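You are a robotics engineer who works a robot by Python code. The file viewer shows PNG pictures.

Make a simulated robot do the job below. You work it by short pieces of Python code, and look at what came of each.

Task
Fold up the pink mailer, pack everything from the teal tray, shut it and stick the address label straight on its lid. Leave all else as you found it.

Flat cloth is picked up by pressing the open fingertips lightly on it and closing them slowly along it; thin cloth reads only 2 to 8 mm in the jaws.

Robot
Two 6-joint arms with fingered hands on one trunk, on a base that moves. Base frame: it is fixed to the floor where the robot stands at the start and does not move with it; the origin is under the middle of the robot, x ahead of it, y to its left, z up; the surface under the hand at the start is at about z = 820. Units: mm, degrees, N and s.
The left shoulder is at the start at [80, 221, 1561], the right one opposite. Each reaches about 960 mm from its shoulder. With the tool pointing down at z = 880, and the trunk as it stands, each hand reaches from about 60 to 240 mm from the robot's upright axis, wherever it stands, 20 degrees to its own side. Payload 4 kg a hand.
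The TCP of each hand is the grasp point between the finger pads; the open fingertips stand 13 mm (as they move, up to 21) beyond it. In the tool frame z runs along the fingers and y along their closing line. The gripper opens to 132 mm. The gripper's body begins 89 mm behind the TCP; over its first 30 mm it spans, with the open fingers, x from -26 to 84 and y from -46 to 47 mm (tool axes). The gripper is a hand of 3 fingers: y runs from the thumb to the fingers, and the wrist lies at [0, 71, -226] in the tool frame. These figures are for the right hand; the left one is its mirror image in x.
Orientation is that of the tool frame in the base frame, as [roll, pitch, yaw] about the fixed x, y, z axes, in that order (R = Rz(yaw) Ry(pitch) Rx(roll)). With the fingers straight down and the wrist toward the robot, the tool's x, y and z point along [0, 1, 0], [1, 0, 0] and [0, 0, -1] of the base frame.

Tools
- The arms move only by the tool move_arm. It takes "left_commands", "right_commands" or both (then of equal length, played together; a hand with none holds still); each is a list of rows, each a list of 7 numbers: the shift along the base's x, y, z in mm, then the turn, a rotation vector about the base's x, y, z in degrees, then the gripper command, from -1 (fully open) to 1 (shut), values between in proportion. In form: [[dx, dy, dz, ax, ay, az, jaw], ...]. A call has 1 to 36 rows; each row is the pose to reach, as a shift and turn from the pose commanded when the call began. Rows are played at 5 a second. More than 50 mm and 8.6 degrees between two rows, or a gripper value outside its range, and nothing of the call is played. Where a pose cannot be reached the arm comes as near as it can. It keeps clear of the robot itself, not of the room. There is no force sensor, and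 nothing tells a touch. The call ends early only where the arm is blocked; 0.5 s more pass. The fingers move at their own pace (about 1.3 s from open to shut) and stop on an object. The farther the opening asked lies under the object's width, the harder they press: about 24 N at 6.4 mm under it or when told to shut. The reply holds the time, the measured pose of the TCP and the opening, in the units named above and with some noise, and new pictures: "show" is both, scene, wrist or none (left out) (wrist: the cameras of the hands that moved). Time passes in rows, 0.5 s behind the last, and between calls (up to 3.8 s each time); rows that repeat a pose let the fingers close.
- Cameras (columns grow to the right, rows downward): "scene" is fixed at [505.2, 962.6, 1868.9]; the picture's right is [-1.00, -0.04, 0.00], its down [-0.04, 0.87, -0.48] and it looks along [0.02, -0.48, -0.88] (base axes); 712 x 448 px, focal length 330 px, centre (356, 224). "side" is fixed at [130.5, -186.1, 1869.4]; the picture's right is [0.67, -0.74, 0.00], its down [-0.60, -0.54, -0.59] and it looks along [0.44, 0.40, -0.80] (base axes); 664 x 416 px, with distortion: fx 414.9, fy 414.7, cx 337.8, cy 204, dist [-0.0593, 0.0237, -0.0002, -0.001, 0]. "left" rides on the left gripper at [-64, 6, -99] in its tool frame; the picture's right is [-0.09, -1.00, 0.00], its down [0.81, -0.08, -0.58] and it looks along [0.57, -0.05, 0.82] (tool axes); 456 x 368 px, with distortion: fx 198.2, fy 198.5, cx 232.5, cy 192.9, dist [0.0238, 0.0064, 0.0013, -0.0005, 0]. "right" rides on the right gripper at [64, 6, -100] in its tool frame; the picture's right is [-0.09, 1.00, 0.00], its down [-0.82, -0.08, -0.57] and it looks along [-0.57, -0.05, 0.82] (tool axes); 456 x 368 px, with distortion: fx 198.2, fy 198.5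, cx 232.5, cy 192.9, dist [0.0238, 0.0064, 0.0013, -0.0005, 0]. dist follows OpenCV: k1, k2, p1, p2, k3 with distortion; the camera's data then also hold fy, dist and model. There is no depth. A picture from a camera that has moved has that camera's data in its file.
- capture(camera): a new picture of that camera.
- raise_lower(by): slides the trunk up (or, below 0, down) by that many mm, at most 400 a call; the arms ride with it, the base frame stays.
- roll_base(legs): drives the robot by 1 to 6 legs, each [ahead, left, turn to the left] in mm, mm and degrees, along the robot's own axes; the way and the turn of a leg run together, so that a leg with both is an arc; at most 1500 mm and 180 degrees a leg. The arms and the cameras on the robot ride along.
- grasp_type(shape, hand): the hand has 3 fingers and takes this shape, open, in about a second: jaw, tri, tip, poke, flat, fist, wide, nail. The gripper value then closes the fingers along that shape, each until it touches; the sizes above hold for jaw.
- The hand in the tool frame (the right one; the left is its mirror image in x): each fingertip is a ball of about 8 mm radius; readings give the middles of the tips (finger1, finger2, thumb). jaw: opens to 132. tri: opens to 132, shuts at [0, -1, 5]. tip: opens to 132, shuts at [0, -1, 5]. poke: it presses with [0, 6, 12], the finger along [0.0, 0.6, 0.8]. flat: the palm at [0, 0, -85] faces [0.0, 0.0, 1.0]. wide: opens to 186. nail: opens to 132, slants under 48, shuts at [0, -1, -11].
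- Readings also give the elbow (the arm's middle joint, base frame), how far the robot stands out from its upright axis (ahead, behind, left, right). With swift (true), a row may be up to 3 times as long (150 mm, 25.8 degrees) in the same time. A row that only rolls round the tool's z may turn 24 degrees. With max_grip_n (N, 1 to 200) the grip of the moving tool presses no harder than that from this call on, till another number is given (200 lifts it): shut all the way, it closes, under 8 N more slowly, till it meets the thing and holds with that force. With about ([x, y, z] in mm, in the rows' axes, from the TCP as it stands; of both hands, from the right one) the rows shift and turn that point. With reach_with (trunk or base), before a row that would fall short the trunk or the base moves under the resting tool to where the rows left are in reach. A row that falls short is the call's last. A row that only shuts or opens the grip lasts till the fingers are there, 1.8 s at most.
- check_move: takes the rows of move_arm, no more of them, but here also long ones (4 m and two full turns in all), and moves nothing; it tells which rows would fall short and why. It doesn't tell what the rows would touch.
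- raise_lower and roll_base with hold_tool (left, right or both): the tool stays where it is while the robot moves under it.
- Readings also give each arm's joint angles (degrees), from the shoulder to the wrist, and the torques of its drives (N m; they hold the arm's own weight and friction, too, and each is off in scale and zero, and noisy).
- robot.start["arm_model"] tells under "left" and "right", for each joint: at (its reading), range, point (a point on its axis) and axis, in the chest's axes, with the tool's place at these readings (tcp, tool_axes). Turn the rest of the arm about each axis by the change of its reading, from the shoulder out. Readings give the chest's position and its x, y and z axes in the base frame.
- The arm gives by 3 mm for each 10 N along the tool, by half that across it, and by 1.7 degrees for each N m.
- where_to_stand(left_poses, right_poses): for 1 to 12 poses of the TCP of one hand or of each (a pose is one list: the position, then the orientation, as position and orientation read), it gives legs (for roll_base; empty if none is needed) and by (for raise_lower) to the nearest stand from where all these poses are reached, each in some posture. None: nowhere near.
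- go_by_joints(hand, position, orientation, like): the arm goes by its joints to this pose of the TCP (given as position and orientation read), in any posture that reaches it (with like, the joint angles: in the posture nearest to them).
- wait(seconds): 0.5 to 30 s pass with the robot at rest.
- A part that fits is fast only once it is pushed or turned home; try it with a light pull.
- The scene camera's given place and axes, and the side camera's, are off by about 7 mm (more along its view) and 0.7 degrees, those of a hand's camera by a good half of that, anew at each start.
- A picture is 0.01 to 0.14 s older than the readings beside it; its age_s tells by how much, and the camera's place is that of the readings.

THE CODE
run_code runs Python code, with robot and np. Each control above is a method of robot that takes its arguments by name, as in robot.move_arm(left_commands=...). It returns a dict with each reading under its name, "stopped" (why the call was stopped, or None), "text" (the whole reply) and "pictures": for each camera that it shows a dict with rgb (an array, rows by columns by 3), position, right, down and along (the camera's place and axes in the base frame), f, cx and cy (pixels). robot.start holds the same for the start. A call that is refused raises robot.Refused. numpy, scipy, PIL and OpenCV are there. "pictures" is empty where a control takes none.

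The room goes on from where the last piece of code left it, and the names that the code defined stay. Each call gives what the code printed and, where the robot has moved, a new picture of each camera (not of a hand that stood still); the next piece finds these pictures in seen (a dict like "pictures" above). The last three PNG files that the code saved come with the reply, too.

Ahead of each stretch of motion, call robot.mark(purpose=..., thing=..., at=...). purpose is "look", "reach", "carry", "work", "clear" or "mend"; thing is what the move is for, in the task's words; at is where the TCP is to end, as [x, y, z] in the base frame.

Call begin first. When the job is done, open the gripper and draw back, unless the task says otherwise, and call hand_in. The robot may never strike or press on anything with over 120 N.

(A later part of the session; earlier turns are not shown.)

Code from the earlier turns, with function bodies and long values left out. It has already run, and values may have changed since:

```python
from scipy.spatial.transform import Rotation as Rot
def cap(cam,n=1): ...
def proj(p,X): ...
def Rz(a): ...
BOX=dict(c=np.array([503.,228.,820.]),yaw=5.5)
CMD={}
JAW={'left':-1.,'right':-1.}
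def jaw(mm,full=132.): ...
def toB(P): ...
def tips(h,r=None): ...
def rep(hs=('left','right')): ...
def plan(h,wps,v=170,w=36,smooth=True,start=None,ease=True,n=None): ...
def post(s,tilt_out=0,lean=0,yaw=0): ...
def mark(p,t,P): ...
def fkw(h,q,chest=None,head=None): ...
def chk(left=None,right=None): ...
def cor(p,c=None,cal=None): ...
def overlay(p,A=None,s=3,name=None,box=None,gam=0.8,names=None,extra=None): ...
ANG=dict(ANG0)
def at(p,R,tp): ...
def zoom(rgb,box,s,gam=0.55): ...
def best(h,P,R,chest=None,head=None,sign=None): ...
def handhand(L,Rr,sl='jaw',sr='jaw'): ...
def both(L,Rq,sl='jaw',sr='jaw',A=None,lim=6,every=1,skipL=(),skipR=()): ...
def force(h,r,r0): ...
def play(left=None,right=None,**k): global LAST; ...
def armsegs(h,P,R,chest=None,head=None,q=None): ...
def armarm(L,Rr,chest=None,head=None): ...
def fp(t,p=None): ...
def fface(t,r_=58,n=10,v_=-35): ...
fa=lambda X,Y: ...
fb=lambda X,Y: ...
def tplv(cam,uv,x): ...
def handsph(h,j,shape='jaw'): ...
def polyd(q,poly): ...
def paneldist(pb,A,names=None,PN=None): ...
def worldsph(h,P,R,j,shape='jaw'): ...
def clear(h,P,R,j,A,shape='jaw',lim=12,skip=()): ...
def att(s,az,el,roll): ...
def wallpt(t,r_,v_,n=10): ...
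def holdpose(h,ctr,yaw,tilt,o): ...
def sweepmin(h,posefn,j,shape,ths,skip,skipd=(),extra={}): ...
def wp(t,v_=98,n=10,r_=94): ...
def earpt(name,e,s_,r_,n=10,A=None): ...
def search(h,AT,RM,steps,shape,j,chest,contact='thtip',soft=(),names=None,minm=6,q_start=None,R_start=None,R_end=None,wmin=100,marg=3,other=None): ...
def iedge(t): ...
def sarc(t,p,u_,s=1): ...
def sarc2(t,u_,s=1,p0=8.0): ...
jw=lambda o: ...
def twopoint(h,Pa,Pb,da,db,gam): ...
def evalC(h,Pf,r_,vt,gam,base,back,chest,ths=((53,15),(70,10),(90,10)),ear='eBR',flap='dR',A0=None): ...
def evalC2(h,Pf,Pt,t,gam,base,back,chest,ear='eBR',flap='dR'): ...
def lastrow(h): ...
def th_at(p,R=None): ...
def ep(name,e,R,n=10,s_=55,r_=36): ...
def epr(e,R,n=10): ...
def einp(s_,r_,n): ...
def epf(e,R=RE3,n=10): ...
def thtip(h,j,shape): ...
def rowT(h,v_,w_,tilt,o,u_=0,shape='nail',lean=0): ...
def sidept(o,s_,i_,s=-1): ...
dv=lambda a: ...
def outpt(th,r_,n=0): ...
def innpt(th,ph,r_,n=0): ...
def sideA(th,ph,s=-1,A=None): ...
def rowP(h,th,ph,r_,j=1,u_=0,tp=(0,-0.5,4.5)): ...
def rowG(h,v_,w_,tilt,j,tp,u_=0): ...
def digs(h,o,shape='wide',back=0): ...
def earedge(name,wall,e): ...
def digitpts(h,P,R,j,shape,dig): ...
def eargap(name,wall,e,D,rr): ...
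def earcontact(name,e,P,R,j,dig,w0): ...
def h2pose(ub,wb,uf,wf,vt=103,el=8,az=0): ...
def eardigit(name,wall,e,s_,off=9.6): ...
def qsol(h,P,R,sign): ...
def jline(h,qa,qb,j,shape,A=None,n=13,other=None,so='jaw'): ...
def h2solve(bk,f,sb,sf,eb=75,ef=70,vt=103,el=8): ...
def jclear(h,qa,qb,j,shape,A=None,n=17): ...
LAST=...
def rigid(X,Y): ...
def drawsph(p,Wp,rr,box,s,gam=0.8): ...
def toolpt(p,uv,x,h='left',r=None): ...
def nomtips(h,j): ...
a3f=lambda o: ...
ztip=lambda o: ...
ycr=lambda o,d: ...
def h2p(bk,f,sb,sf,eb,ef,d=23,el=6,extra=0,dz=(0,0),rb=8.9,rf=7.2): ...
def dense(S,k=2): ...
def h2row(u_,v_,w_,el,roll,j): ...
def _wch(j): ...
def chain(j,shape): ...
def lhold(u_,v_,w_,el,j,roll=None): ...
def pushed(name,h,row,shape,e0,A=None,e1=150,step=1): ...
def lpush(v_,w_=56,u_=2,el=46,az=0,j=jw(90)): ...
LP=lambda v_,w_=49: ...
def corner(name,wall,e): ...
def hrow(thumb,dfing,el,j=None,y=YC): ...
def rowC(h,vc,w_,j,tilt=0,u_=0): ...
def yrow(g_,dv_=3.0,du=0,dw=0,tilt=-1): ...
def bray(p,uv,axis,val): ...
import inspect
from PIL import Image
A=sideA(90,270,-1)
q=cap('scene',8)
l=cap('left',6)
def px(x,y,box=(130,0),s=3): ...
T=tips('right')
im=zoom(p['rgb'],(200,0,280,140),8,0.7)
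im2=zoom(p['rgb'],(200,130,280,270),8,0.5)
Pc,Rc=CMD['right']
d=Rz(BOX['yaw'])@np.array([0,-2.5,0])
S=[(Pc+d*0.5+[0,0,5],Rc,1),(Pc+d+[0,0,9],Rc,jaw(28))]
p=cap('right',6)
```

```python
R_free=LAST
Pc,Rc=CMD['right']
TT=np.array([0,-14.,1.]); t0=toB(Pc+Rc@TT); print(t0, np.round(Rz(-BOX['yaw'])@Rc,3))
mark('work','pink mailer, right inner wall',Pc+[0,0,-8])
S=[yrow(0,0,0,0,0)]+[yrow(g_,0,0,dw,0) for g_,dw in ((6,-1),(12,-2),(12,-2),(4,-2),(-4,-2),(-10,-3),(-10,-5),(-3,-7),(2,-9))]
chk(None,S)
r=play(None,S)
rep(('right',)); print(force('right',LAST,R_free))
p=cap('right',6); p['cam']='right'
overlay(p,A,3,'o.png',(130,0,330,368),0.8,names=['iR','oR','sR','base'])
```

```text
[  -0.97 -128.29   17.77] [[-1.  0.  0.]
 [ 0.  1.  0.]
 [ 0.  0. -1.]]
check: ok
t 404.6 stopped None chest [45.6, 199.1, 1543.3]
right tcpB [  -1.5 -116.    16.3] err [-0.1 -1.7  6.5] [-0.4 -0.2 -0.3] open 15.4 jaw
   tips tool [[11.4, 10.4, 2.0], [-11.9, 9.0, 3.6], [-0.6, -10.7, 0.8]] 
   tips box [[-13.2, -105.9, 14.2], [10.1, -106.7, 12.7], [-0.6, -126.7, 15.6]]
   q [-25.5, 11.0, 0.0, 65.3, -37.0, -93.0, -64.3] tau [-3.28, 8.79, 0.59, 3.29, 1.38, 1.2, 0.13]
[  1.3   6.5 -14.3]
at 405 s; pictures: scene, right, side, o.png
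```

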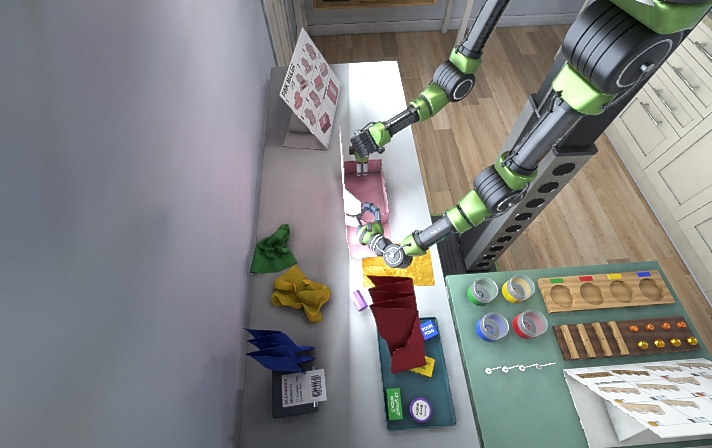

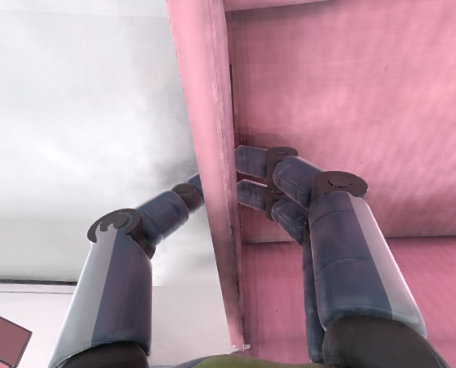

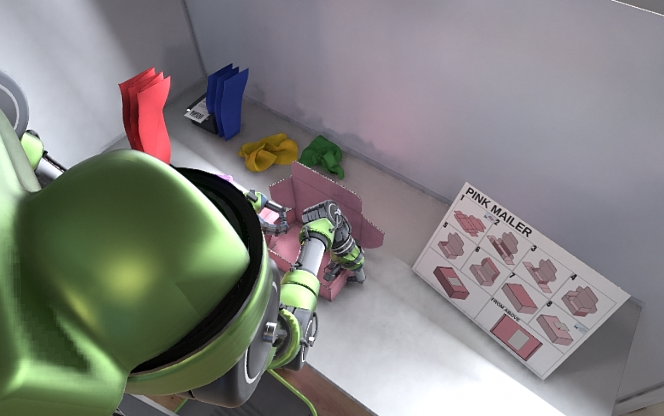

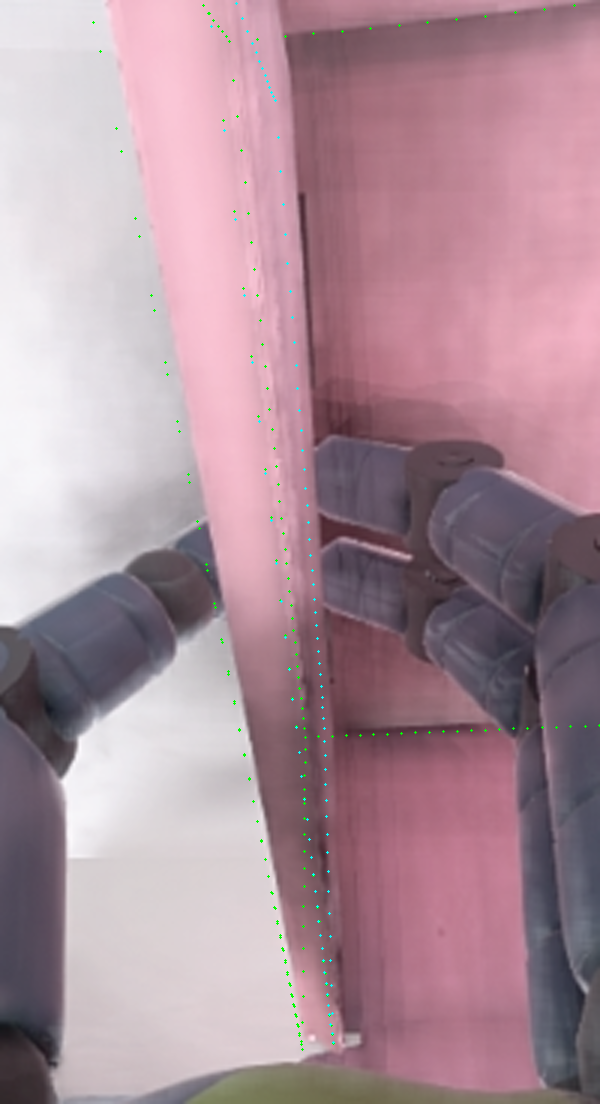

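```python
Pc,Rc=CMD['right']
S=[yrow(1,0,0,-4,0),yrow(0,0,0,1,0)[:2]+(jaw(40),)]
mark('work','pink mailer, right inner wall (check the click)',S[-1][0])
r=play(None,S)
rep(('right',)); print(force('right',LAST,R_free))
p=cap('right',6); p['cam']='right'
overlay(p,A,3,'o.png',(130,0,330,368),0.8,names=['iR','oR','sR','base'])
```

```text
t 406.4 stopped None chest [46.3, 201.2, 1541.7]
right tcpB [  -0.9 -114.6   20.3] err [ 0.1 -0.3  0.5] [ 0.1 -0.3 -0. ] open 41.0 jaw
   tips tool [[11.8, 29.0, 5.6], [-12.2, 29.1, 6.5], [-0.4, -28.2, 3.9]] 
   tips box [[-12.6, -85.6, 14.7], [11.4, -85.5, 13.9], [-0.4, -142.8, 16.4]]
   q [-25.3, 10.6, 0.0, 66.6, -36.2, -94.6, -63.5] tau [-0.19, 12.51, 0.57, 6.18, -0.74, -0.5, -0.01]
[-0.7 -0.7  2. ]
at 407 s; pictures: scene, right, side, o.png
```

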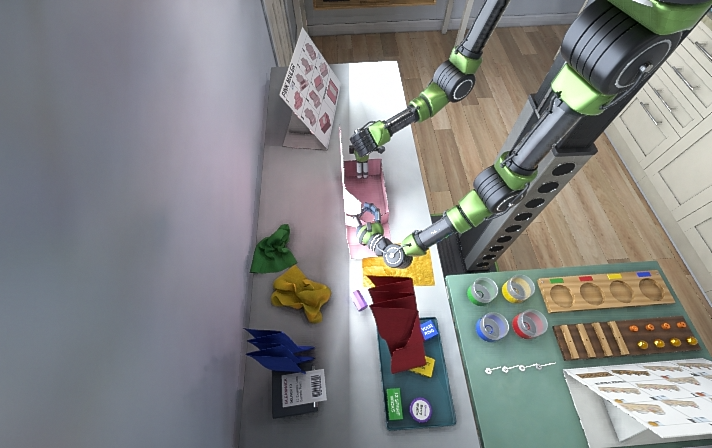

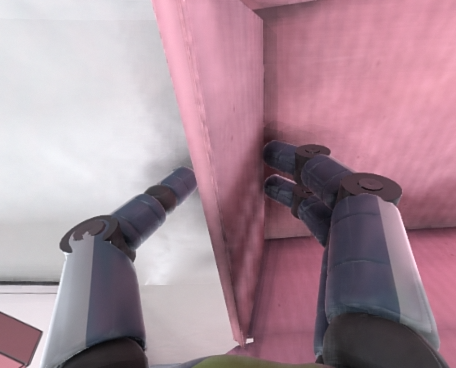

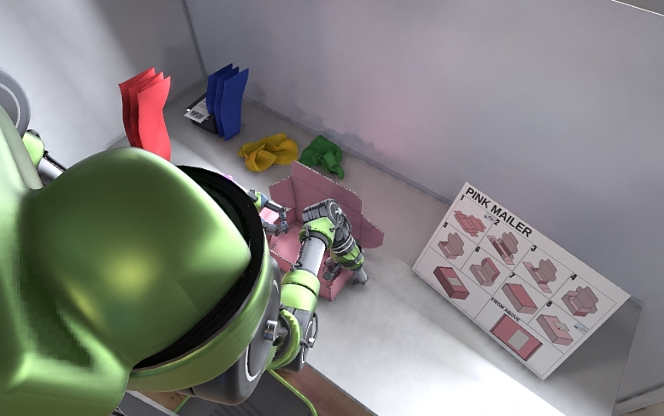

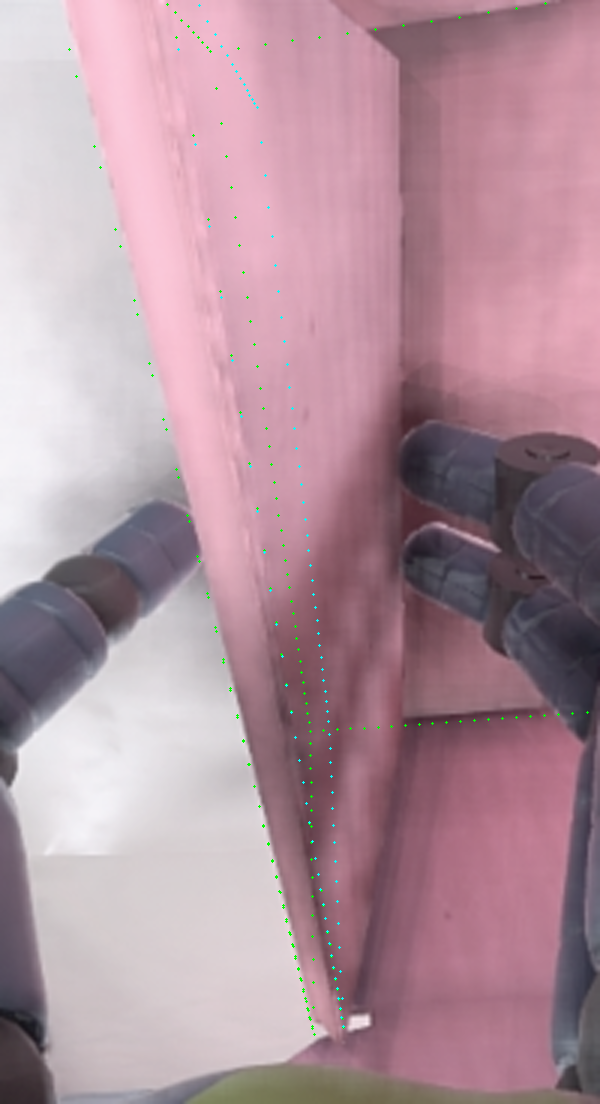

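```python
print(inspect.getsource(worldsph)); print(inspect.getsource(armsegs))
Ac=sideA(90,270,-1); Ac.update(F=87,Bk=92,eFL=75,eBL=72)
def pinchR(u_,lean,w_=15,g_=0,j=1,v_=-128.3): return (*at([u_,v_,w_],Rz(g_)@post(-1,0,lean,90),TT),j)
TH=np.array([0,-9,4.])
def pressL(u_,az,el,roll,w_=84,v_=-115.5,j=1): return (*at([u_,v_,w_],att(1,az,el,roll),TH),j)
res=[]
for ur,lean in [(0,0),(0,15),(0,25),(-10,20),(-20,10),(-20,15),(-35,0),(-40,5),(10,30)]:
    Rr=pinchR(ur,lean,15+12*np.sin(np.radians(lean)))
    cr=clear('right',*Rr,Ac,'jaw',4,('oR','iR','sR','eFR','eBR','base','table')); mr=best('right',*Rr[:2],sign=-1)[0]
    bestl=[]
    for ul in (25,35,45):
      for el in (45,55,65,75):
        for az in (-15,0,15):
          for roll in (-30,-15,0,15,30,45):
            L=pressL(ul,az,el,roll); m,q=best('left',*L[:2])
            if m<8: continue
            hh=handhand(L,Rr)[0]
            if hh<10: continue
            if clear('left',*L,Ac,'jaw',6,('oR','iR','sR','eFR','eBR')): continue
            aa=armarm(L,Rr)
            if aa>104: bestl.append((el,min(hh,25)+min(aa-100,25),ul,az,roll,hh,aa,round(m),round(q[5])))
    bestl.sort(reverse=True)
    print((ur,lean),'R margin',round(mr),cr)
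    seen_=set()
    for b_ in bestl:
        if b_[0] not in seen_: print('    ',b_); seen_.add(b_[0])
```

```text
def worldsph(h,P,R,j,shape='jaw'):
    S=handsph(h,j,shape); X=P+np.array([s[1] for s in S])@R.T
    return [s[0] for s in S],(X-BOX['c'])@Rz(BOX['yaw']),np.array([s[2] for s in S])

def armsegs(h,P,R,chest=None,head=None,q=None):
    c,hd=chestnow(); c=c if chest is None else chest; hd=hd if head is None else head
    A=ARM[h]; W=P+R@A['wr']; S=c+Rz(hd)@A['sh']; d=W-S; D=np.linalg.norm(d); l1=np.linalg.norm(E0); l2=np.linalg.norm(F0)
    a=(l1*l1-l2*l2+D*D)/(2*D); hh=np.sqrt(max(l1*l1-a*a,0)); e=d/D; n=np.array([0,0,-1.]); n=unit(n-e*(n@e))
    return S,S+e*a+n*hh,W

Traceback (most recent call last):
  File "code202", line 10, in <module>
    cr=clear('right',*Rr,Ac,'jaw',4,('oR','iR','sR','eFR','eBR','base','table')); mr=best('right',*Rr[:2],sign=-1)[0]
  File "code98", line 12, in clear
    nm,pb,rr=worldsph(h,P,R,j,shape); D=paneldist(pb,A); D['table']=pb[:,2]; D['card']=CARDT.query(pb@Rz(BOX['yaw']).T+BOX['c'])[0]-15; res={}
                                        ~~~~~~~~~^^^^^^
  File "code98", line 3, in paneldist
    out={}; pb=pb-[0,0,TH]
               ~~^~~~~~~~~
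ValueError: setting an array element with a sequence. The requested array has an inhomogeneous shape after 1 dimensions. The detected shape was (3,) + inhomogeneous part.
at 407 s; pictures: none, as the robot has not moved
```

```python
TH=1.5; THB=np.array([0,-9,4.])
def pressL(u_,az,el,roll,w_=84,v_=-115.5,j=1): return (*at([u_,v_,w_],att(1,az,el,roll),THB),j)
for ur,lean in [(0,0),(0,15),(0,25),(-10,20),(-20,10),(-20,15),(-35,0),(-40,5),(10,30)]:
    Rr=pinchR(ur,lean,15+12*np.sin(np.radians(lean)))
    cr=clear('right',*Rr,Ac,'jaw',4,('oR','iR','sR','eFR','eBR','base','table')); mr=best('right',*Rr[:2],sign=-1)[0]
    bestl=[]
    for ul in (25,35,45):
      for el in (45,55,65,75):
        for az in (-15,0,15):
          for roll in (-30,-15,0,15,30,45):
            L=pressL(ul,az,el,roll); m,q=best('left',*L[:2])
            if m<8: continue
            hh=handhand(L,Rr)[0]
            if hh<10: continue
            if clear('left',*L,Ac,'jaw',6,('oR','iR','sR','eFR','eBR')): continue
            aa=armarm(L,Rr)
            if aa>104: bestl.append((el,min(hh,25)+min(aa-100,25),ul,az,roll,hh,aa,round(m),round(q[5])))
    bestl.sort(reverse=True)
    print((ur,lean),'R margin',round(mr),cr)
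    seen_=set()
    for b_ in bestl:
        if b_[0] not in seen_: print('    ',b_); seen_.add(b_[0])
```

```text
(0, 0) R margin 22 
(0, 15) R margin 28 
(0, 25) R margin 33 
     (65, 23, 35, 0, 30, 16, 107, 36, -79)
     (55, 27, 35, 0, 30, 16, 111, 42, -73)
     (45, 39, 35, 0, 15, 20, 119, 41, -74)
(-10, 20) R margin 30 
     (55, 22, 35, 0, 15, 11, 111, 34, -81)
     (45, 34, 35, 0, 15, 19, 115, 41, -74)
(-20, 10) R margin 24 
(-20, 15) R margin 27 
     (45, 25, 35, 0, 15, 18, 107, 41, -74)
(-35, 0) R margin 19 
(-40, 5) R margin 21 
(10, 30) R margin 35 cam/F:-2
     (75, 20, 35, 0, 30, 13, 107, 30, -85)
     (65, 26, 35, 0, 30, 16, 110, 36, -79)
     (55, 31, 35, 0, 15, 16, 115, 34, -81)
     (45, 41, 35, 0, 15, 21, 120, 41, -74)
at 407 s; pictures: none, as the robot has not moved
```

```python
R_free=LAST
S=[pinchR(-1,ln,w_,0,j) for ln,w_,j in ((6,19,jaw(30)),(13,19,jaw(20)),(20,19.5,jaw(10)),(25,20,1))]
both(None,S,'wide','jaw',Ac,4,skipL=('eFL','eBL'),skipR=('oR','iR','sR','eFR','eBR'))
for g_ in (-12,12): print(g_,clear('right',*pinchR(-1,25,20,g_),Ac,'jaw',10,('oR','iR','sR','eFR','eBR')))
chk(None,S)
mark('work','pink mailer, right inner wall',S[-1][0])
r=play(None,S)
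rep(('right',)); print(force('right',LAST,R_free))
```

```text
hand-hand min (141, 'f2tip', 'f21') row 0 of 4
  left 0 cam/iL:-10 cam/sL:3 cam/table:4
  right 1 f1tip/base:3
  right 2 f1tip/base:2 f1tip/table:4
  right 3 f1tip/base:2 f1tip/table:3
-12 f1tip/base:2 f1tip/table:3 cam/F:5 f12/base:6 f12/table:8 thtip/base:8 thtip/table:9
12 f1tip/base:2 f1tip/table:3 f12/base:6 f12/table:8 cam/F:8 thtip/base:8 thtip/table:9
check: ok
t 407.9 stopped None chest [45.9, 200.7, 1540.9]
right tcpB [  -2.4 -114.9   21.9] err [-1.  -0.6  1. ] [-0.   0.1 -0.3] open 19.2 jaw
   tips tool [[11.5, 27.6, 4.2], [-12.4, 25.0, 5.3], [0.2, -11.7, 5.3]] 
   tips box [[-10.9, -87.2, 13.2], [11.2, -89.9, 22.3], [-0.4, -126.6, 17.0]]
   q [-31.6, -2.1, 0.0, 78.4, -46.3, -82.9, -41.9] tau [-0.68, 10.06, 0.69, 7.51, -0.47, 0.37, 0.12]
[-1.7  1.5 -0.2]
at 408 s; pictures: scene, right, side
```

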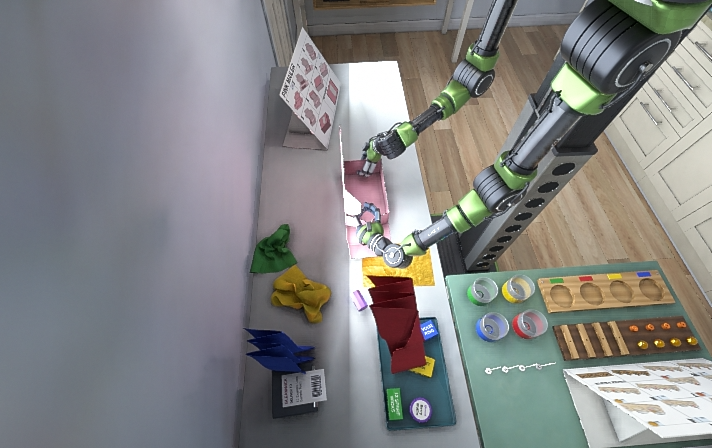

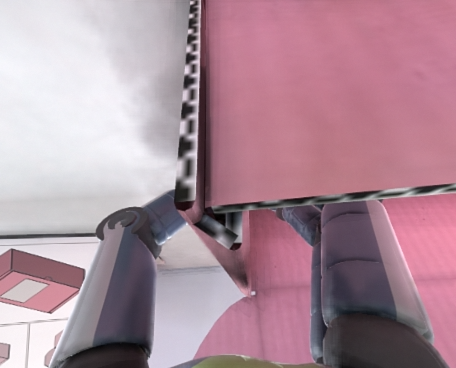

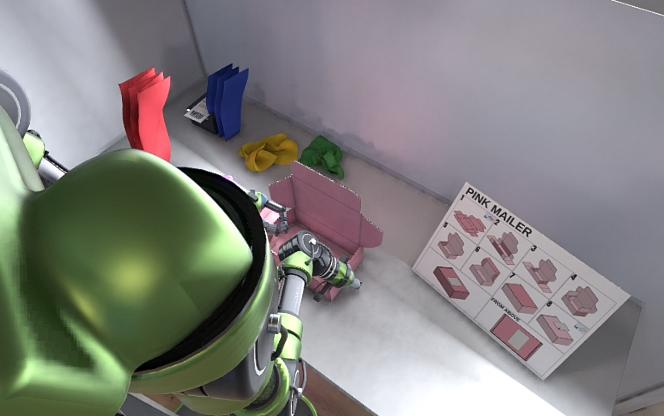

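```python
p=cap('right',8); p['cam']='right'
Image.fromarray(zoom(p['rgb'],(160,170,280,310),7,0.7)).save('z.png')
overlay(p,Ac,3,'o.png',(130,0,330,368),0.8)
print(toB(cor(p)['position']))
```

```text
[-101.52 -110.69   87.17]
at 408 s; pictures: z.png, o.png
```

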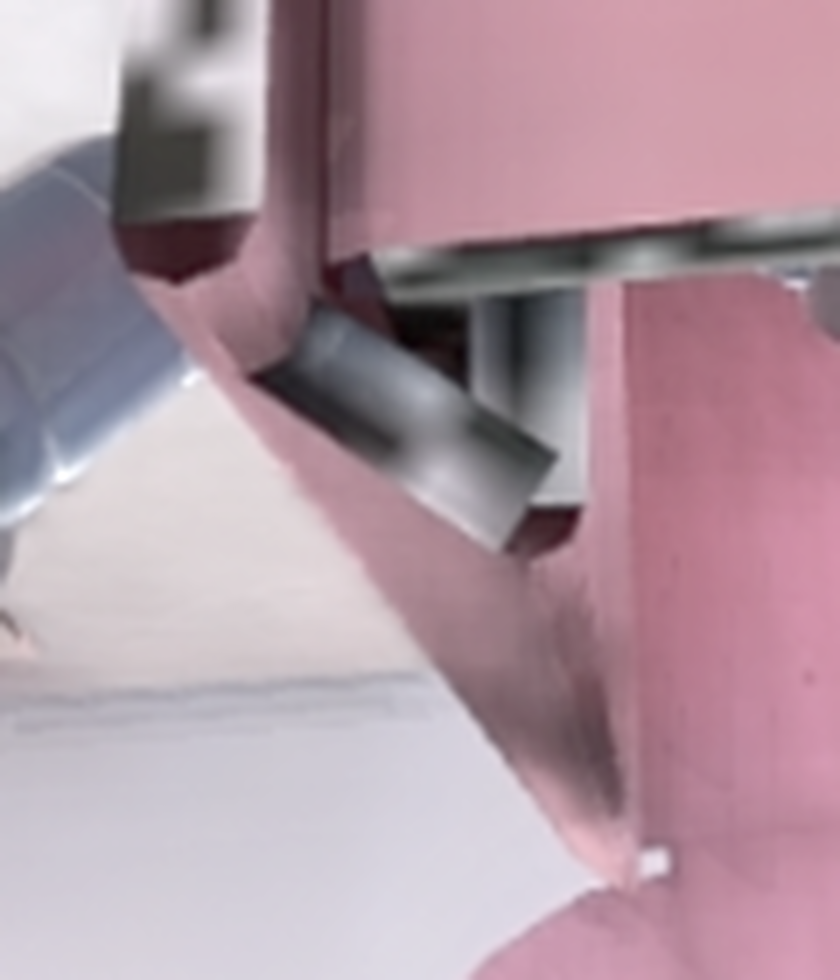

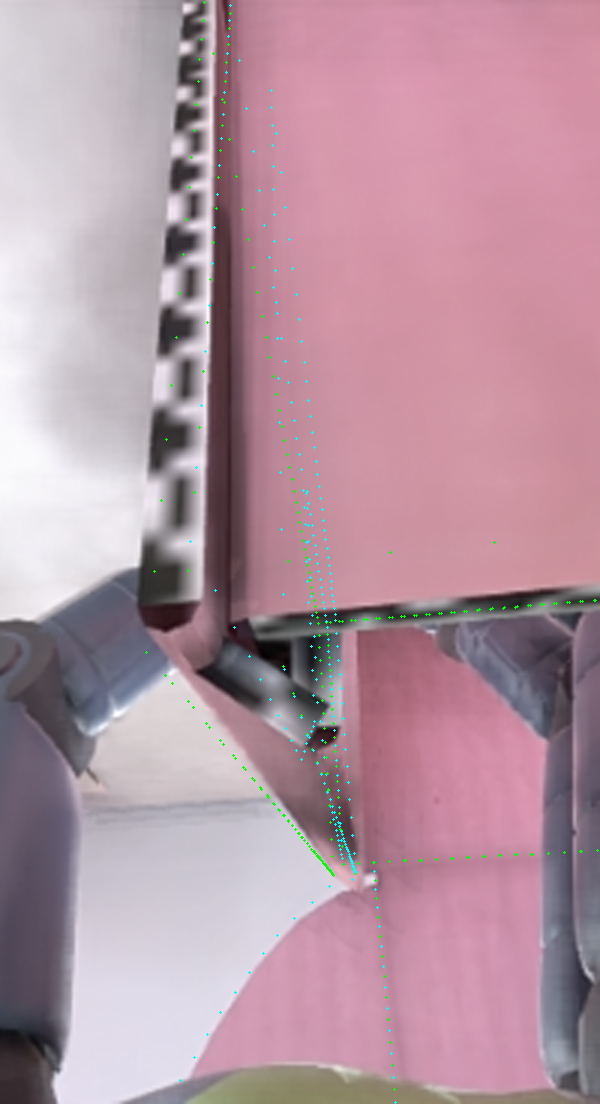

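```python
S=[pinchR(-1,25,20,g_,1,-128.3-d_) for d_,g_ in ((3,1),(7,3),(11,4),(14,5))]
chk(None,S)
mark('work','pink mailer, right inner wall',S[-1][0])
r=play(None,S)
rep(); print(force('right',LAST,R_free))
p=cap('right',6); p['cam']='right'
overlay(p,Ac,2,'o.png',None,0.8)
```

```text
check: ok
t 409.8 stopped None chest [46.6, 202.9, 1541.8]
left tcpB [ 4.1 95.4 74.1] err [4.4 0.8 4.7] [0.6 0.7 0.3] open 3.8 wide
   tips tool [[-11.7, 3.4, 2.0], [12.3, 2.9, 2.1], [0.3, 1.2, -1.9]] 
   tips box [[-0.6, 95.4, 62.7], [2.8, 90.9, 86.0], [2.9, 97.1, 74.9]]
   q [17.6, 3.8, 0.0, 51.8, -85.4, 61.0, -34.7] tau [-1.26, 3.05, -1.4, 1.77, -1.56, -1.06, -1.17]
right tcpB [  -2.3 -125.3   20.7] err [ 0.4  3.1 -0.2] [ 0.3 -0.  -0.4] open 14.5 jaw
   tips tool [[11.6, 19.5, 3.6], [-11.2, 18.1, 3.3], [-0.4, -3.4, 1.3]] 
   tips box [[-12.8, -106.5, 12.6], [7.8, -106.3, 22.5], [-1.1, -128.6, 19.7]]
   q [-29.1, -4.6, 0.0, 81.0, -47.0, -77.3, -46.9] tau [3.09, 5.51, 0.35, 5.74, -2.32, -1.37, 0.0]
[-4.2 -9.   1.6]
at 410 s; pictures: scene, right, side, o.png
```

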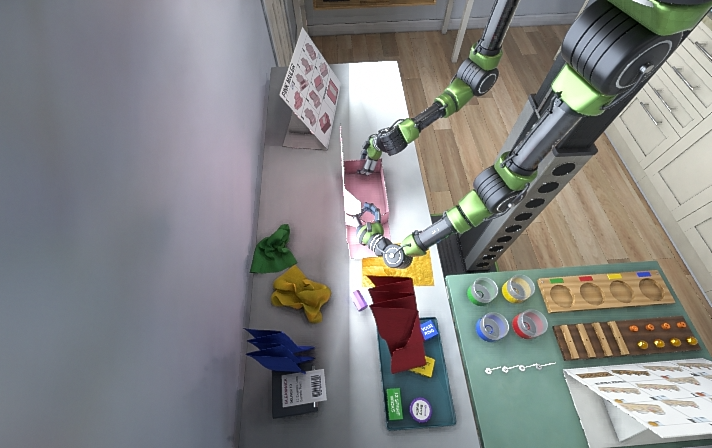

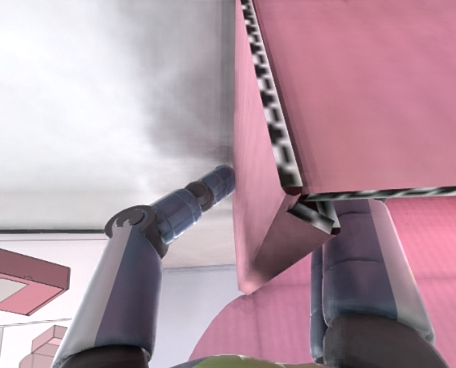

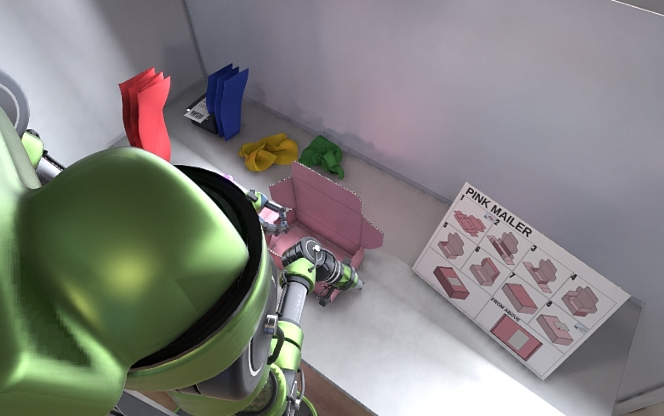

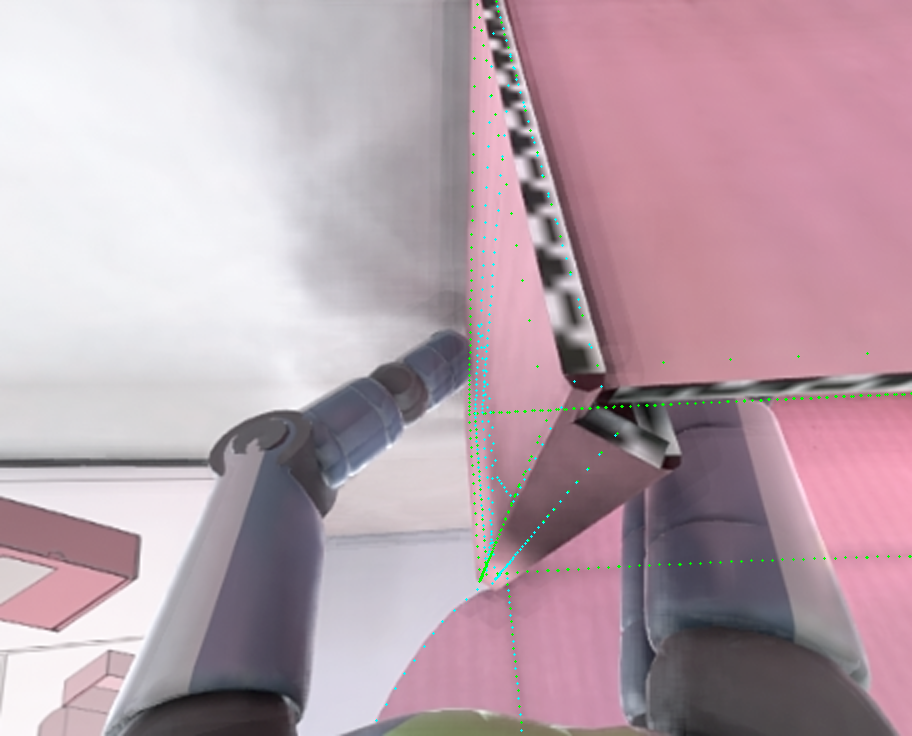

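```python
def pinchR2(g_,vt=-128.0,u_=-1,w_=20,lean=25,ty=-3.5): return (*at([u_,vt,w_],Rz(g_)@post(-1,0,lean,90),[0,ty,1.]),1)
print(toB(CMD['right'][0]+CMD['right'][1]@[0,-3.5,1]))
S=[pinchR2(g_,vt) for g_,vt in ((11,-131),(11,-130),(3,-129.5),(-5,-129),(-9,-128.5),(-9,-128.5),(-4,-128.5),(0,-128.5))]
chk(None,S)
mark('work','pink mailer, right inner wall',S[-1][0])
r=play(None,S)
rep(('right',)); print(force('right',LAST,R_free))
p=cap('right',6); p['cam']='right'
overlay(p,Ac,2,'o.png',None,0.8)
```

```text
[  -1.92 -131.84   20.  ]
check: ok
t 411.8 stopped None chest [45.8, 201.3, 1541.5]
right tcpB [  -0.6 -125.8   21. ] err [ 0.8 -0.8  0.1] [ 0.1 -0.4 -0.2] open 12.4 jaw
   tips tool [[12.6, 17.0, 4.2], [-11.6, 17.3, 3.7], [-0.3, -4.6, 1.9]] 
   tips box [[-10.1, -108.8, 11.8], [11.5, -108.5, 22.6], [0.5, -130.4, 19.4]]
   q [-30.2, -2.9, 0.0, 79.1, -46.8, -81.6, -42.6] tau [1.58, 7.16, 0.38, 6.49, -1.57, -0.69, 0.12]
[-3.  -4.9  0.7]
at 412 s; pictures: scene, right, side, o.png
```

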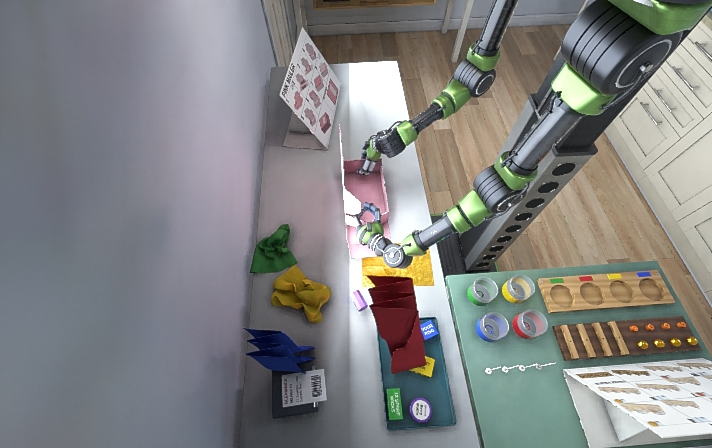

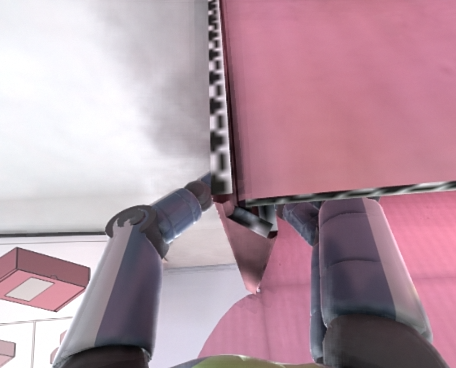

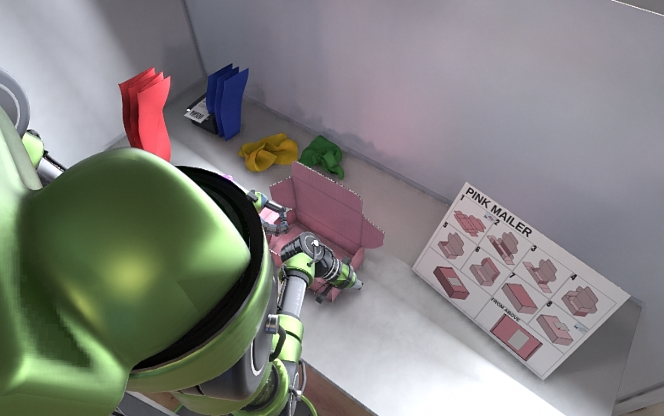

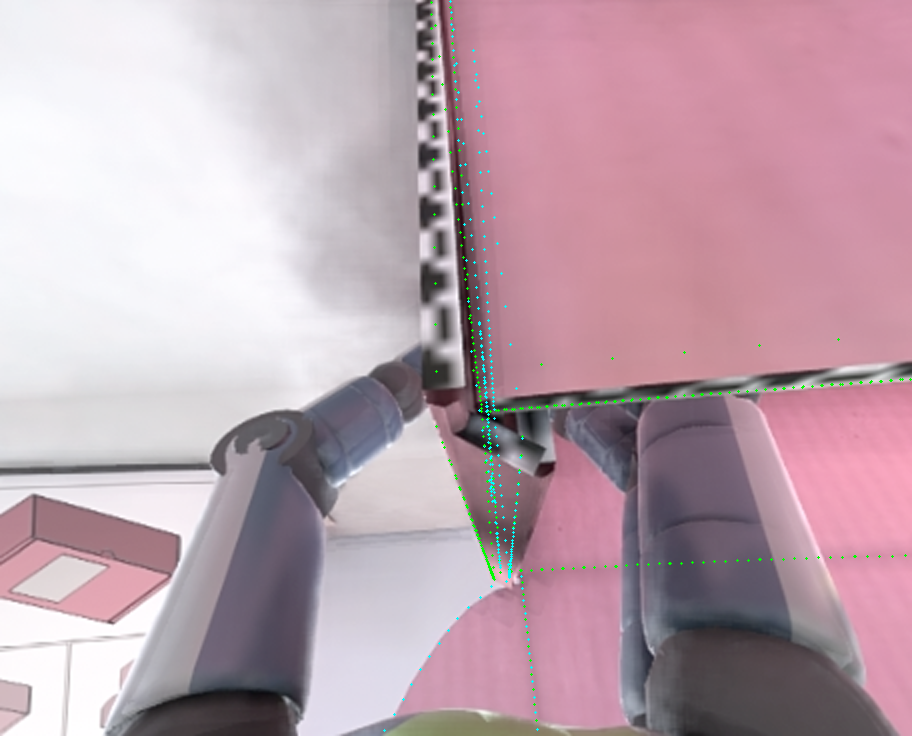

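```python
im=zoom(p['rgb'],(200,180,300,305),8,0.7); Image.fromarray(im).save('z.png')
def zp(x,y,b=(200,180),s=8): return ((x+0.5)/s-0.5+b[0],(y+0.5)/s-0.5+b[1])
Rr=CMD['right']+(1,)
out=[]
for ul in (30,35,40,45):
  for el in (50,55,60,65,70):
    for az in (-10,0,10):
      for roll in (0,10,20,30):
        L=pressL(ul,az,el,roll,87,-117); m,q=best('left',*L[:2],sign=-1)
        if m<8: continue
        hh=handhand(L,Rr)[0]
        if hh<12: continue
        if clear('left',*L,Ac,'jaw',6,('oR','iR','sR','eFR','eBR')): continue
        aa=armarm(L,Rr)
        if aa>106: out.append((el,-roll,hh,aa,ul,az,round(m)))
for o in sorted(out,reverse=True)[:25]: print(o)
```

```text
(70, -30, 14, 114, 45, 10, 29)
(70, -30, 12, 111, 35, 0, 32)
(65, -30, 16, 115, 45, 10, 32)
(65, -30, 15, 113, 35, 0, 35)
(65, -30, 12, 111, 40, 10, 32)
(60, -20, 13, 117, 45, 10, 31)
(60, -20, 13, 117, 35, 0, 33)
(60, -30, 18, 116, 35, 0, 38)
(60, -30, 17, 115, 45, 10, 36)
(60, -30, 14, 112, 40, 10, 35)
(60, -30, 13, 112, 30, 0, 38)
(55, -10, 12, 121, 35, 0, 31)
(55, -10, 12, 120, 45, 10, 30)
(55, -20, 17, 120, 35, 0, 36)
(55, -20, 14, 119, 45, 10, 34)
(55, -20, 13, 116, 30, 0, 36)
(55, -20, 12, 115, 40, 10, 34)
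(55, -30, 19, 113, 45, 10, 40)
(55, -30, 18, 117, 35, 0, 42)
(55, -30, 18, 111, 40, 10, 39)
(55, -30, 14, 115, 30, 0, 42)
(55, -30, 14, 109, 35, 10, 39)
(50, -10, 16, 124, 35, 0, 34)
(50, -10, 13, 122, 45, 10, 33)
(50, -10, 12, 120, 30, 0, 34)
at 412 s; pictures: z.png
```

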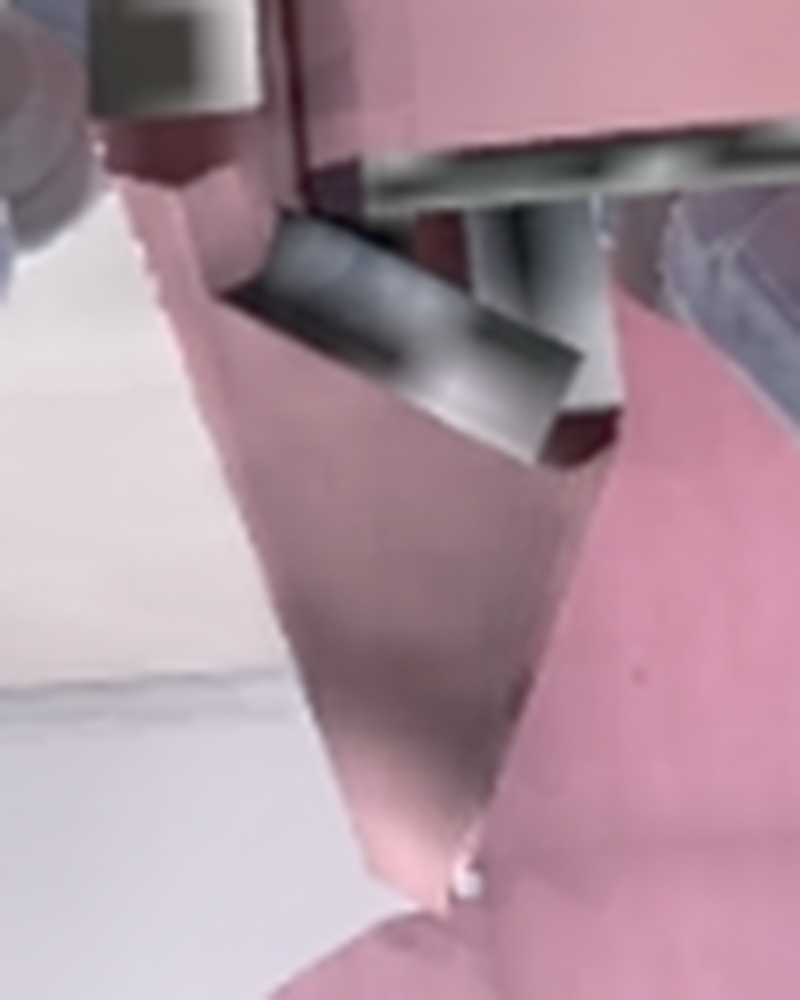

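```python
print('front: outer hinge',bray(p,zp(252,250),0,-73.7),'inner hinge',bray(p,zp(557,410),0,-73.7),'crest',bray(p,zp(565,468),0,-73.7))
print('outer wall top mid',bray(p,zp(175,115),0,-76.7),'front wall top',bray(p,zp(600,175),0,-79))
print('back: crest',bray(p,zp(443,912),0,73.7),'outer',bray(p,zp(370,872),0,73.7))
L=pressL(36,0,58,20,87,-116)
print([np.round(toB(L[0]+L[1]@np.array(t)),1) for t in ([12,8,5],[-12,8,5],[0,-9,4])])
Bp=at((-8,165,182),att(1,8,10,85),[0,0,0]); 
S1=plan('left',[(*h2row(0.5,130,100,10,84,1)[:2],1),(*Bp,1)],v=170)
both(S1,None,'wide','jaw',None,10,skipR=('oR','iR','sR','eFR','eBR','base','table','F'))
qa=qsol('left',*Bp,1)
for tgt in [at((15,165,182),post(1,20,18,90),[0,0,0]), at((10,60,175),att(1,0,55,20),[0,0,0]), at((10,20,160),att(1,0,55,20),[0,0,0]), at((5,-20,150),att(1,0,55,20),[0,0,0]),at((-10,20,170),att(1,0,45,20),[0,0,0])]:
    qb=qsol('left',*tgt,-1); print(np.round(qa),np.round(qb),jclear('left',qa,qb,1,'wide'),jclear('left',qa,qb,-1,'jaw'), min(armarm(fkw('left',qa+(qb-qa)*t)+(1,),Rr) for t in np.linspace(0,1,11)))
```

```text
front: outer hinge [ -73.7 -121.    70.8] inner hinge [ -73.7 -115.5   74.4] crest [ -73.7 -115.5   75.5]
outer wall top mid [ -76.7 -122.1   69.3] front wall top [ -79.  -114.9   72.4]
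back: crest [  73.7 -115.9   75.3] outer [  73.7 -122.8   71.5]
[array([  41.5, -133.6,   96.8]), array([  18.9, -126.6,   92.4]), array([  36., -116.,   87.])]
hand-hand min (140, 'f2tip', 'wrist') row 2 of 6
  left 0 f11/eFL:-0 cam/iL:1 th1/dL:5 f12/eFL:9 th1/eBL:10
  left 1 th1/dL:-10 th0/dL:-1
  left 2 th1/dL:-11 th0/dL:4
  left 3 th1/dL:-6 th2/dL:0
  left 4 th2/dL:8 thtip/dL:10
[ 30.  -7.   0.  83. -96.  68. -13.] [ -7.  -6.   0. 113. -23. -95. -77.] ((-2, 'f22', 'dL', 1.0), 668) ((-4, 'f12', 'dL', 0.94), 668) 273
[ 30.  -7.   0.  83. -96.  68. -13.] [-11.   1.   0. 104.  -6. -93. -94.] ((-10, 'th2', 'dL', 0.94), 668) ((-12, 'f21', 'tuck', 0.88), 668) 212
[ 30.  -7.   0.  83. -96.  68. -13.] [-17.   2.   0. 100.  -7. -91. -88.] ((-13, 'th0', 'dL', 0.94), 668) ((-12, 'f20', 'tuck', 0.88), 668) 177
[ 30.  -7.   0.  83. -96.  68. -13.] [-23.   4.   0.  96.  -8. -90. -82.] ((-16, 'body', 'tuck', 0.81), 668) ((-16, 'body', 'tuck', 0.81), 668) 143
[ 30.  -7.   0.  83. -96.  68. -13.] [-13.  -2.   0. 104.   3. -88. -90.] ((-10, 'f21', 'lid', 0.88), 668) ((-13, 'th0', 'dL', 0.94), 668) 178
at 412 s; pictures: none, as the robot has not moved
```

```python
for du in (10,18,25):
    S1=plan('left',[(*h2row(-3,128,82,10,84,1)[:2],1),(*h2row(-du,132,105,10,84,1)[:2],1),(*at((-du-12,150,165),att(1,5,10,85),[0,0,0]),1)],v=150)
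    print(du); both(S1,None,'wide','jaw',None,10,skipR=('oR','iR','sR','eFR','eBR','base','table','F'))
res=[]
for bu,bv,bw,baz in [(-30,150,165,5),(-40,150,170,5),(-40,130,175,0),(-50,120,180,0)]:
    Bp=at((bu,bv,bw),att(1,baz,10,85),[0,0,0]); qa=qsol('left',*Bp,1)
    for tu,tv,tw,el,ro in [(-20,60,160,55,20),(-40,60,160,55,20),(-30,20,150,55,20),(-50,100,160,55,20),(-30,100,170,45,20)]:
        tgt=at((tu,tv,tw),att(1,0,el,ro),[0,0,0]); qb=qsol('left',*tgt,-1)
        print((bu,bv,bw),(tu,tv,tw),jclear('left',qa,qb,1,'wide'),jclear('left',qa,qb,-1,'jaw')[0], min(armarm(fkw('left',qa+(qb-qa)*t)+(1,),Rr) for t in np.linspace(0,1,11)))
```

```text
10
hand-hand min (137, 'f2tip', 'wrist') row 2 of 5
  left 0 f11/eFL:-1 cam/iL:1 th1/dL:6 f12/eFL:9 th1/eBL:10
  left 1 th1/dL:-2 th0/dL:3
  left 2 th1/dL:-0
18
hand-hand min (133, 'f2tip', 'wrist') row 2 of 6
  left 0 f11/eFL:-3 cam/iL:-1 th1/eBL:7 th1/dL:8 f12/eFL:8
  left 1 th1/dL:6 th0/dL:8
25
hand-hand min (131, 'f2tip', 'wrist') row 2 of 6
  left 0 f11/eFL:-3 cam/iL:-0 th1/dL:7 th1/eBL:8 f12/eFL:8
(-30, 150, 165) (-20, 60, 160) ((-12, 'th1', 'dL', 0.94), 655) (-10, 'f11', 'dL', 0.81) 196
(-30, 150, 165) (-40, 60, 160) ((-5, 'f2tip', 'dL', 0.88), 655) (-9, 'f12', 'dL', 0.19) 189
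(-30, 150, 165) (-30, 20, 150) ((-12, 'f20', 'lid', 0.81), 655) (-11, 'f11', 'dL', 0.75) 155
(-30, 150, 165) (-50, 100, 160) ((-4, 'f12', 'dL', 0.88), 655) (-10, 'f11', 'dL', 0.81) 225
(-30, 150, 165) (-30, 100, 170) ((-5, 'th2', 'dL', 0.94), 656) (1, 'f1tip', 'dL', 0.19) 243
(-40, 150, 170) (-20, 60, 160) ((-11, 'th1', 'dL', 0.94), 653) (-10, 'f11', 'dL', 0.81) 196
(-40, 150, 170) (-40, 60, 160) ((-6, 'f2tip', 'dL', 0.88), 653) (-9, 'f22', 'lid', 0.81) 189
(-40, 150, 170) (-30, 20, 150) ((-11, 'f20', 'lid', 0.81), 653) (-11, 'f21', 'lid', 0.81) 155
(-40, 150, 170) (-50, 100, 160) ((-3, 'f21', 'dL', 0.88), 653) (-10, 'f11', 'dL', 0.81) 225
(-40, 150, 170) (-30, 100, 170) ((-5, 'th2', 'dL', 0.94), 655) (-3, 'f1tip', 'dL', 0.19) 243
(-40, 130, 175) (-20, 60, 160) ((-12, 'th1', 'dL', 0.94), 639) (-9, 'f12', 'lid', 0.81) 196
(-40, 130, 175) (-40, 60, 160) ((-9, 'f1tip', 'dL', 0.12), 639) (-9, 'f22', 'lid', 0.81) 189
(-40, 130, 175) (-30, 20, 150) ((-12, 'f20', 'tuck', 0.81), 639) (-12, 'f11', 'lid', 0.75) 155
(-40, 130, 175) (-50, 100, 160) ((-6, 'f12', 'dL', 0.88), 639) (-10, 'f11', 'dL', 0.81) 225
(-40, 130, 175) (-30, 100, 170) ((-6, 'th2', 'dL', 0.06), 641) (-8, 'th2', 'dL', 0.0) 243
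(-50, 120, 180) (-20, 60, 160) ((-12, 'th1', 'dL', 0.94), 628) (-9, 'f12', 'lid', 0.81) 196
(-50, 120, 180) (-40, 60, 160) ((-7, 'f11', 'dL', 0.81), 628) (-9, 'f22', 'lid', 0.81) 189
(-50, 120, 180) (-30, 20, 150) ((-11, 'th1', 'dL', 0.88), 628) (-11, 'f11', 'lid', 0.75) 155
(-50, 120, 180) (-50, 100, 160) ((-7, 'f12', 'dL', 0.88), 628) (-8, 'f2tip', 'dL', 0.81) 225
(-50, 120, 180) (-30, 100, 170) ((-5, 'f1tip', 'dL', 0.12), 632) (-7, 'th1', 'dL', 0.0) 243
at 412 s; pictures: none, as the robot has not moved
```

```python
rng=np.random.default_rng(1); res=[]
for i in range(260):
    b_=(rng.uniform(-80,-25),rng.uniform(125,200),rng.uniform(130,190),rng.uniform(-20,15),rng.uniform(10,25),rng.uniform(65,90))
    a_=(rng.uniform(-80,-10),rng.uniform(90,200),rng.uniform(135,190),rng.uniform(-10,25),rng.uniform(30,65),rng.uniform(0,40))
    Bp=at(b_[:3],att(1,*b_[3:]),[0,0,0]); Ap=at(a_[:3],att(1,*a_[3:]),[0,0,0])
    mb,qa=best('left',*Bp,sign=1); ma,qb=best('left',*Ap,sign=-1)
    if min(ma,mb)<10 or abs(qa[5])<25: continue
    w_,my=jclear('left',qa,qb,1,'wide',n=13)
    if w_[0]<12: continue
    ln=np.linalg.norm(np.array(b_[:3])-[0,100,75])+np.linalg.norm(np.array(a_[:3])-[36,-116,110])+np.abs(qa-qb).max()*1.5
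    res.append((round(ln),np.round(b_),np.round(a_),w_,my,np.round(qa),np.round(qb)))
res.sort(key=lambda x:x[0])
for r_ in res[:8]: print(r_)
```

```text
(593, array([-52., 184., 148.,   7.,  18.,  69.]), array([-12., 134., 151.,  20.,  34.,  29.]), (23, 'th2', 'dL', 1.0), 674, array([  34.,  -11.,    0.,   90., -115.,   70.,    2.]), array([  10.,  -13.,    0.,  107.,   15.,  -71., -101.]))
(601, array([-70., 187., 148.,   2.,  15.,  70.]), array([-68.,  98., 139.,  -8.,  33.,  33.]), (21, 'f22', 'dL', 0.92), 683, array([  37.,  -10.,    0.,   87., -112.,   77.,   -4.]), array([   8.,  -11.,    0.,  102.,   26.,  -76., -130.]))
(602, array([-47., 191., 161.,   1.,  21.,  67.]), array([-76.,  93., 141.,  -1.,  32.,  24.]), (21, 'f22', 'dL', 0.92), 683, array([  33.,   -8.,    0.,   92., -120.,   75.,    4.]), array([   7.,  -14.,    0.,  105.,   22.,  -78., -115.]))
(604, array([-49., 128., 179.,  14.,  25.,  86.]), array([-77., 102., 189.,   9.,  34.,   0.]), (17, 'thtip', 'dL', 0.08), 633, array([  22.,  -21.,    0.,  104., -112.,   53.,   -6.]), array([  7., -14.,   0., 115.,  16., -99., -83.]))
(606, array([-76., 153., 154.,  -2.,  15.,  83.]), array([-73.,  97., 152.,  -7.,  44.,  23.]), (18, 'f2tip', 'dL', 0.17), 654, array([  32.,  -11.,    0.,   86., -103.,   77.,  -17.]), array([   1.,  -12.,    0.,  110.,   10.,  -84., -113.]))
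(607, array([-28., 198., 150.,   5.,  18.,  89.]), array([-39., 134., 137.,  16.,  30.,  26.]), (26, 'f2tip', 'dL', 0.92), 696, array([  36.,   -5.,    0.,   80., -100.,   74.,  -23.]), array([  14.,  -15.,    0.,  104.,   21.,  -72., -107.]))
(612, array([-71., 158., 155.,   9.,  20.,  75.]), array([-25., 157., 147.,  18.,  46.,  35.]), (29, 'f2tip', 'dL', 1.0), 647, array([  32.,  -18.,    0.,   96., -112.,   65.,   -4.]), array([   8.,  -14.,    0.,  110.,    4.,  -73., -105.]))
(615, array([-69., 132., 138.,  13.,  22.,  70.]), array([-79., 160., 153.,  -2.,  37.,  19.]), (19, 'thtip', 'dL', 0.08), 666, array([  25.,  -21.,    0.,   98., -117.,   55.,    5.]), array([  17.,  -12.,    0.,  108.,   17.,  -88., -119.]))
at 412 s; pictures: none, as the robot has not moved
```

```python
Bp=at((-55,160,150),att(1,8,18,75),[0,0,0]); Ap=at((-40,125,148),att(1,10,35,25),[0,0,0])
qa=qsol('left',*Bp,1); qb=qsol('left',*Ap,-1); print(jclear('left',qa,qb,1,'wide'), clear('left',*Ap,-1,ANG,'jaw',20))
S1=plan('left',[(*h2row(-1,128,84,10,84,1)[:2],1,80),(*h2row(-20,134,108,11,83,1)[:2],1),(*Bp,1)],v=160)
both(S1,None,'wide','jaw',None,8,skipR=('oR','iR','sR','eFR','eBR','base','table','F'))
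ok=chk(S1,None)
if ok and jclear('left',qa,qb,1,'wide')[0][0]>10:
    mark('clear','pink mailer, left ears',Bp[0])
    r=play(S1,None)
    if r:
        mark('reach','pink mailer, top of the right wall',Ap[0])
        LAST=robot.go_by_joints(hand='left',position=[float(x) for x in Ap[0]],orientation=[float(x) for x in Rot.from_matrix(Ap[1]).as_euler('xyz',degrees=True)],like=[float(x) for x in qb]); CMD['left']=(Ap[0].copy(),Ap[1].copy())
        print(LAST['stopped'])
        LAST=robot.grasp_type(shape='jaw',hand='left'); JAW['left']=-1
    rep()
```

```text
((8, 'f2tip', 'dL', 0.94), 658) 
hand-hand min (135, 'f2tip', 'wrist') row 2 of 6
  left 0 f11/eFL:-8 cam/iL:-5 th1/eBL:1 f12/eFL:7
  left 1 th1/dL:3 th0/dL:7
check: ok
at 412 s; pictures: scene, side
```

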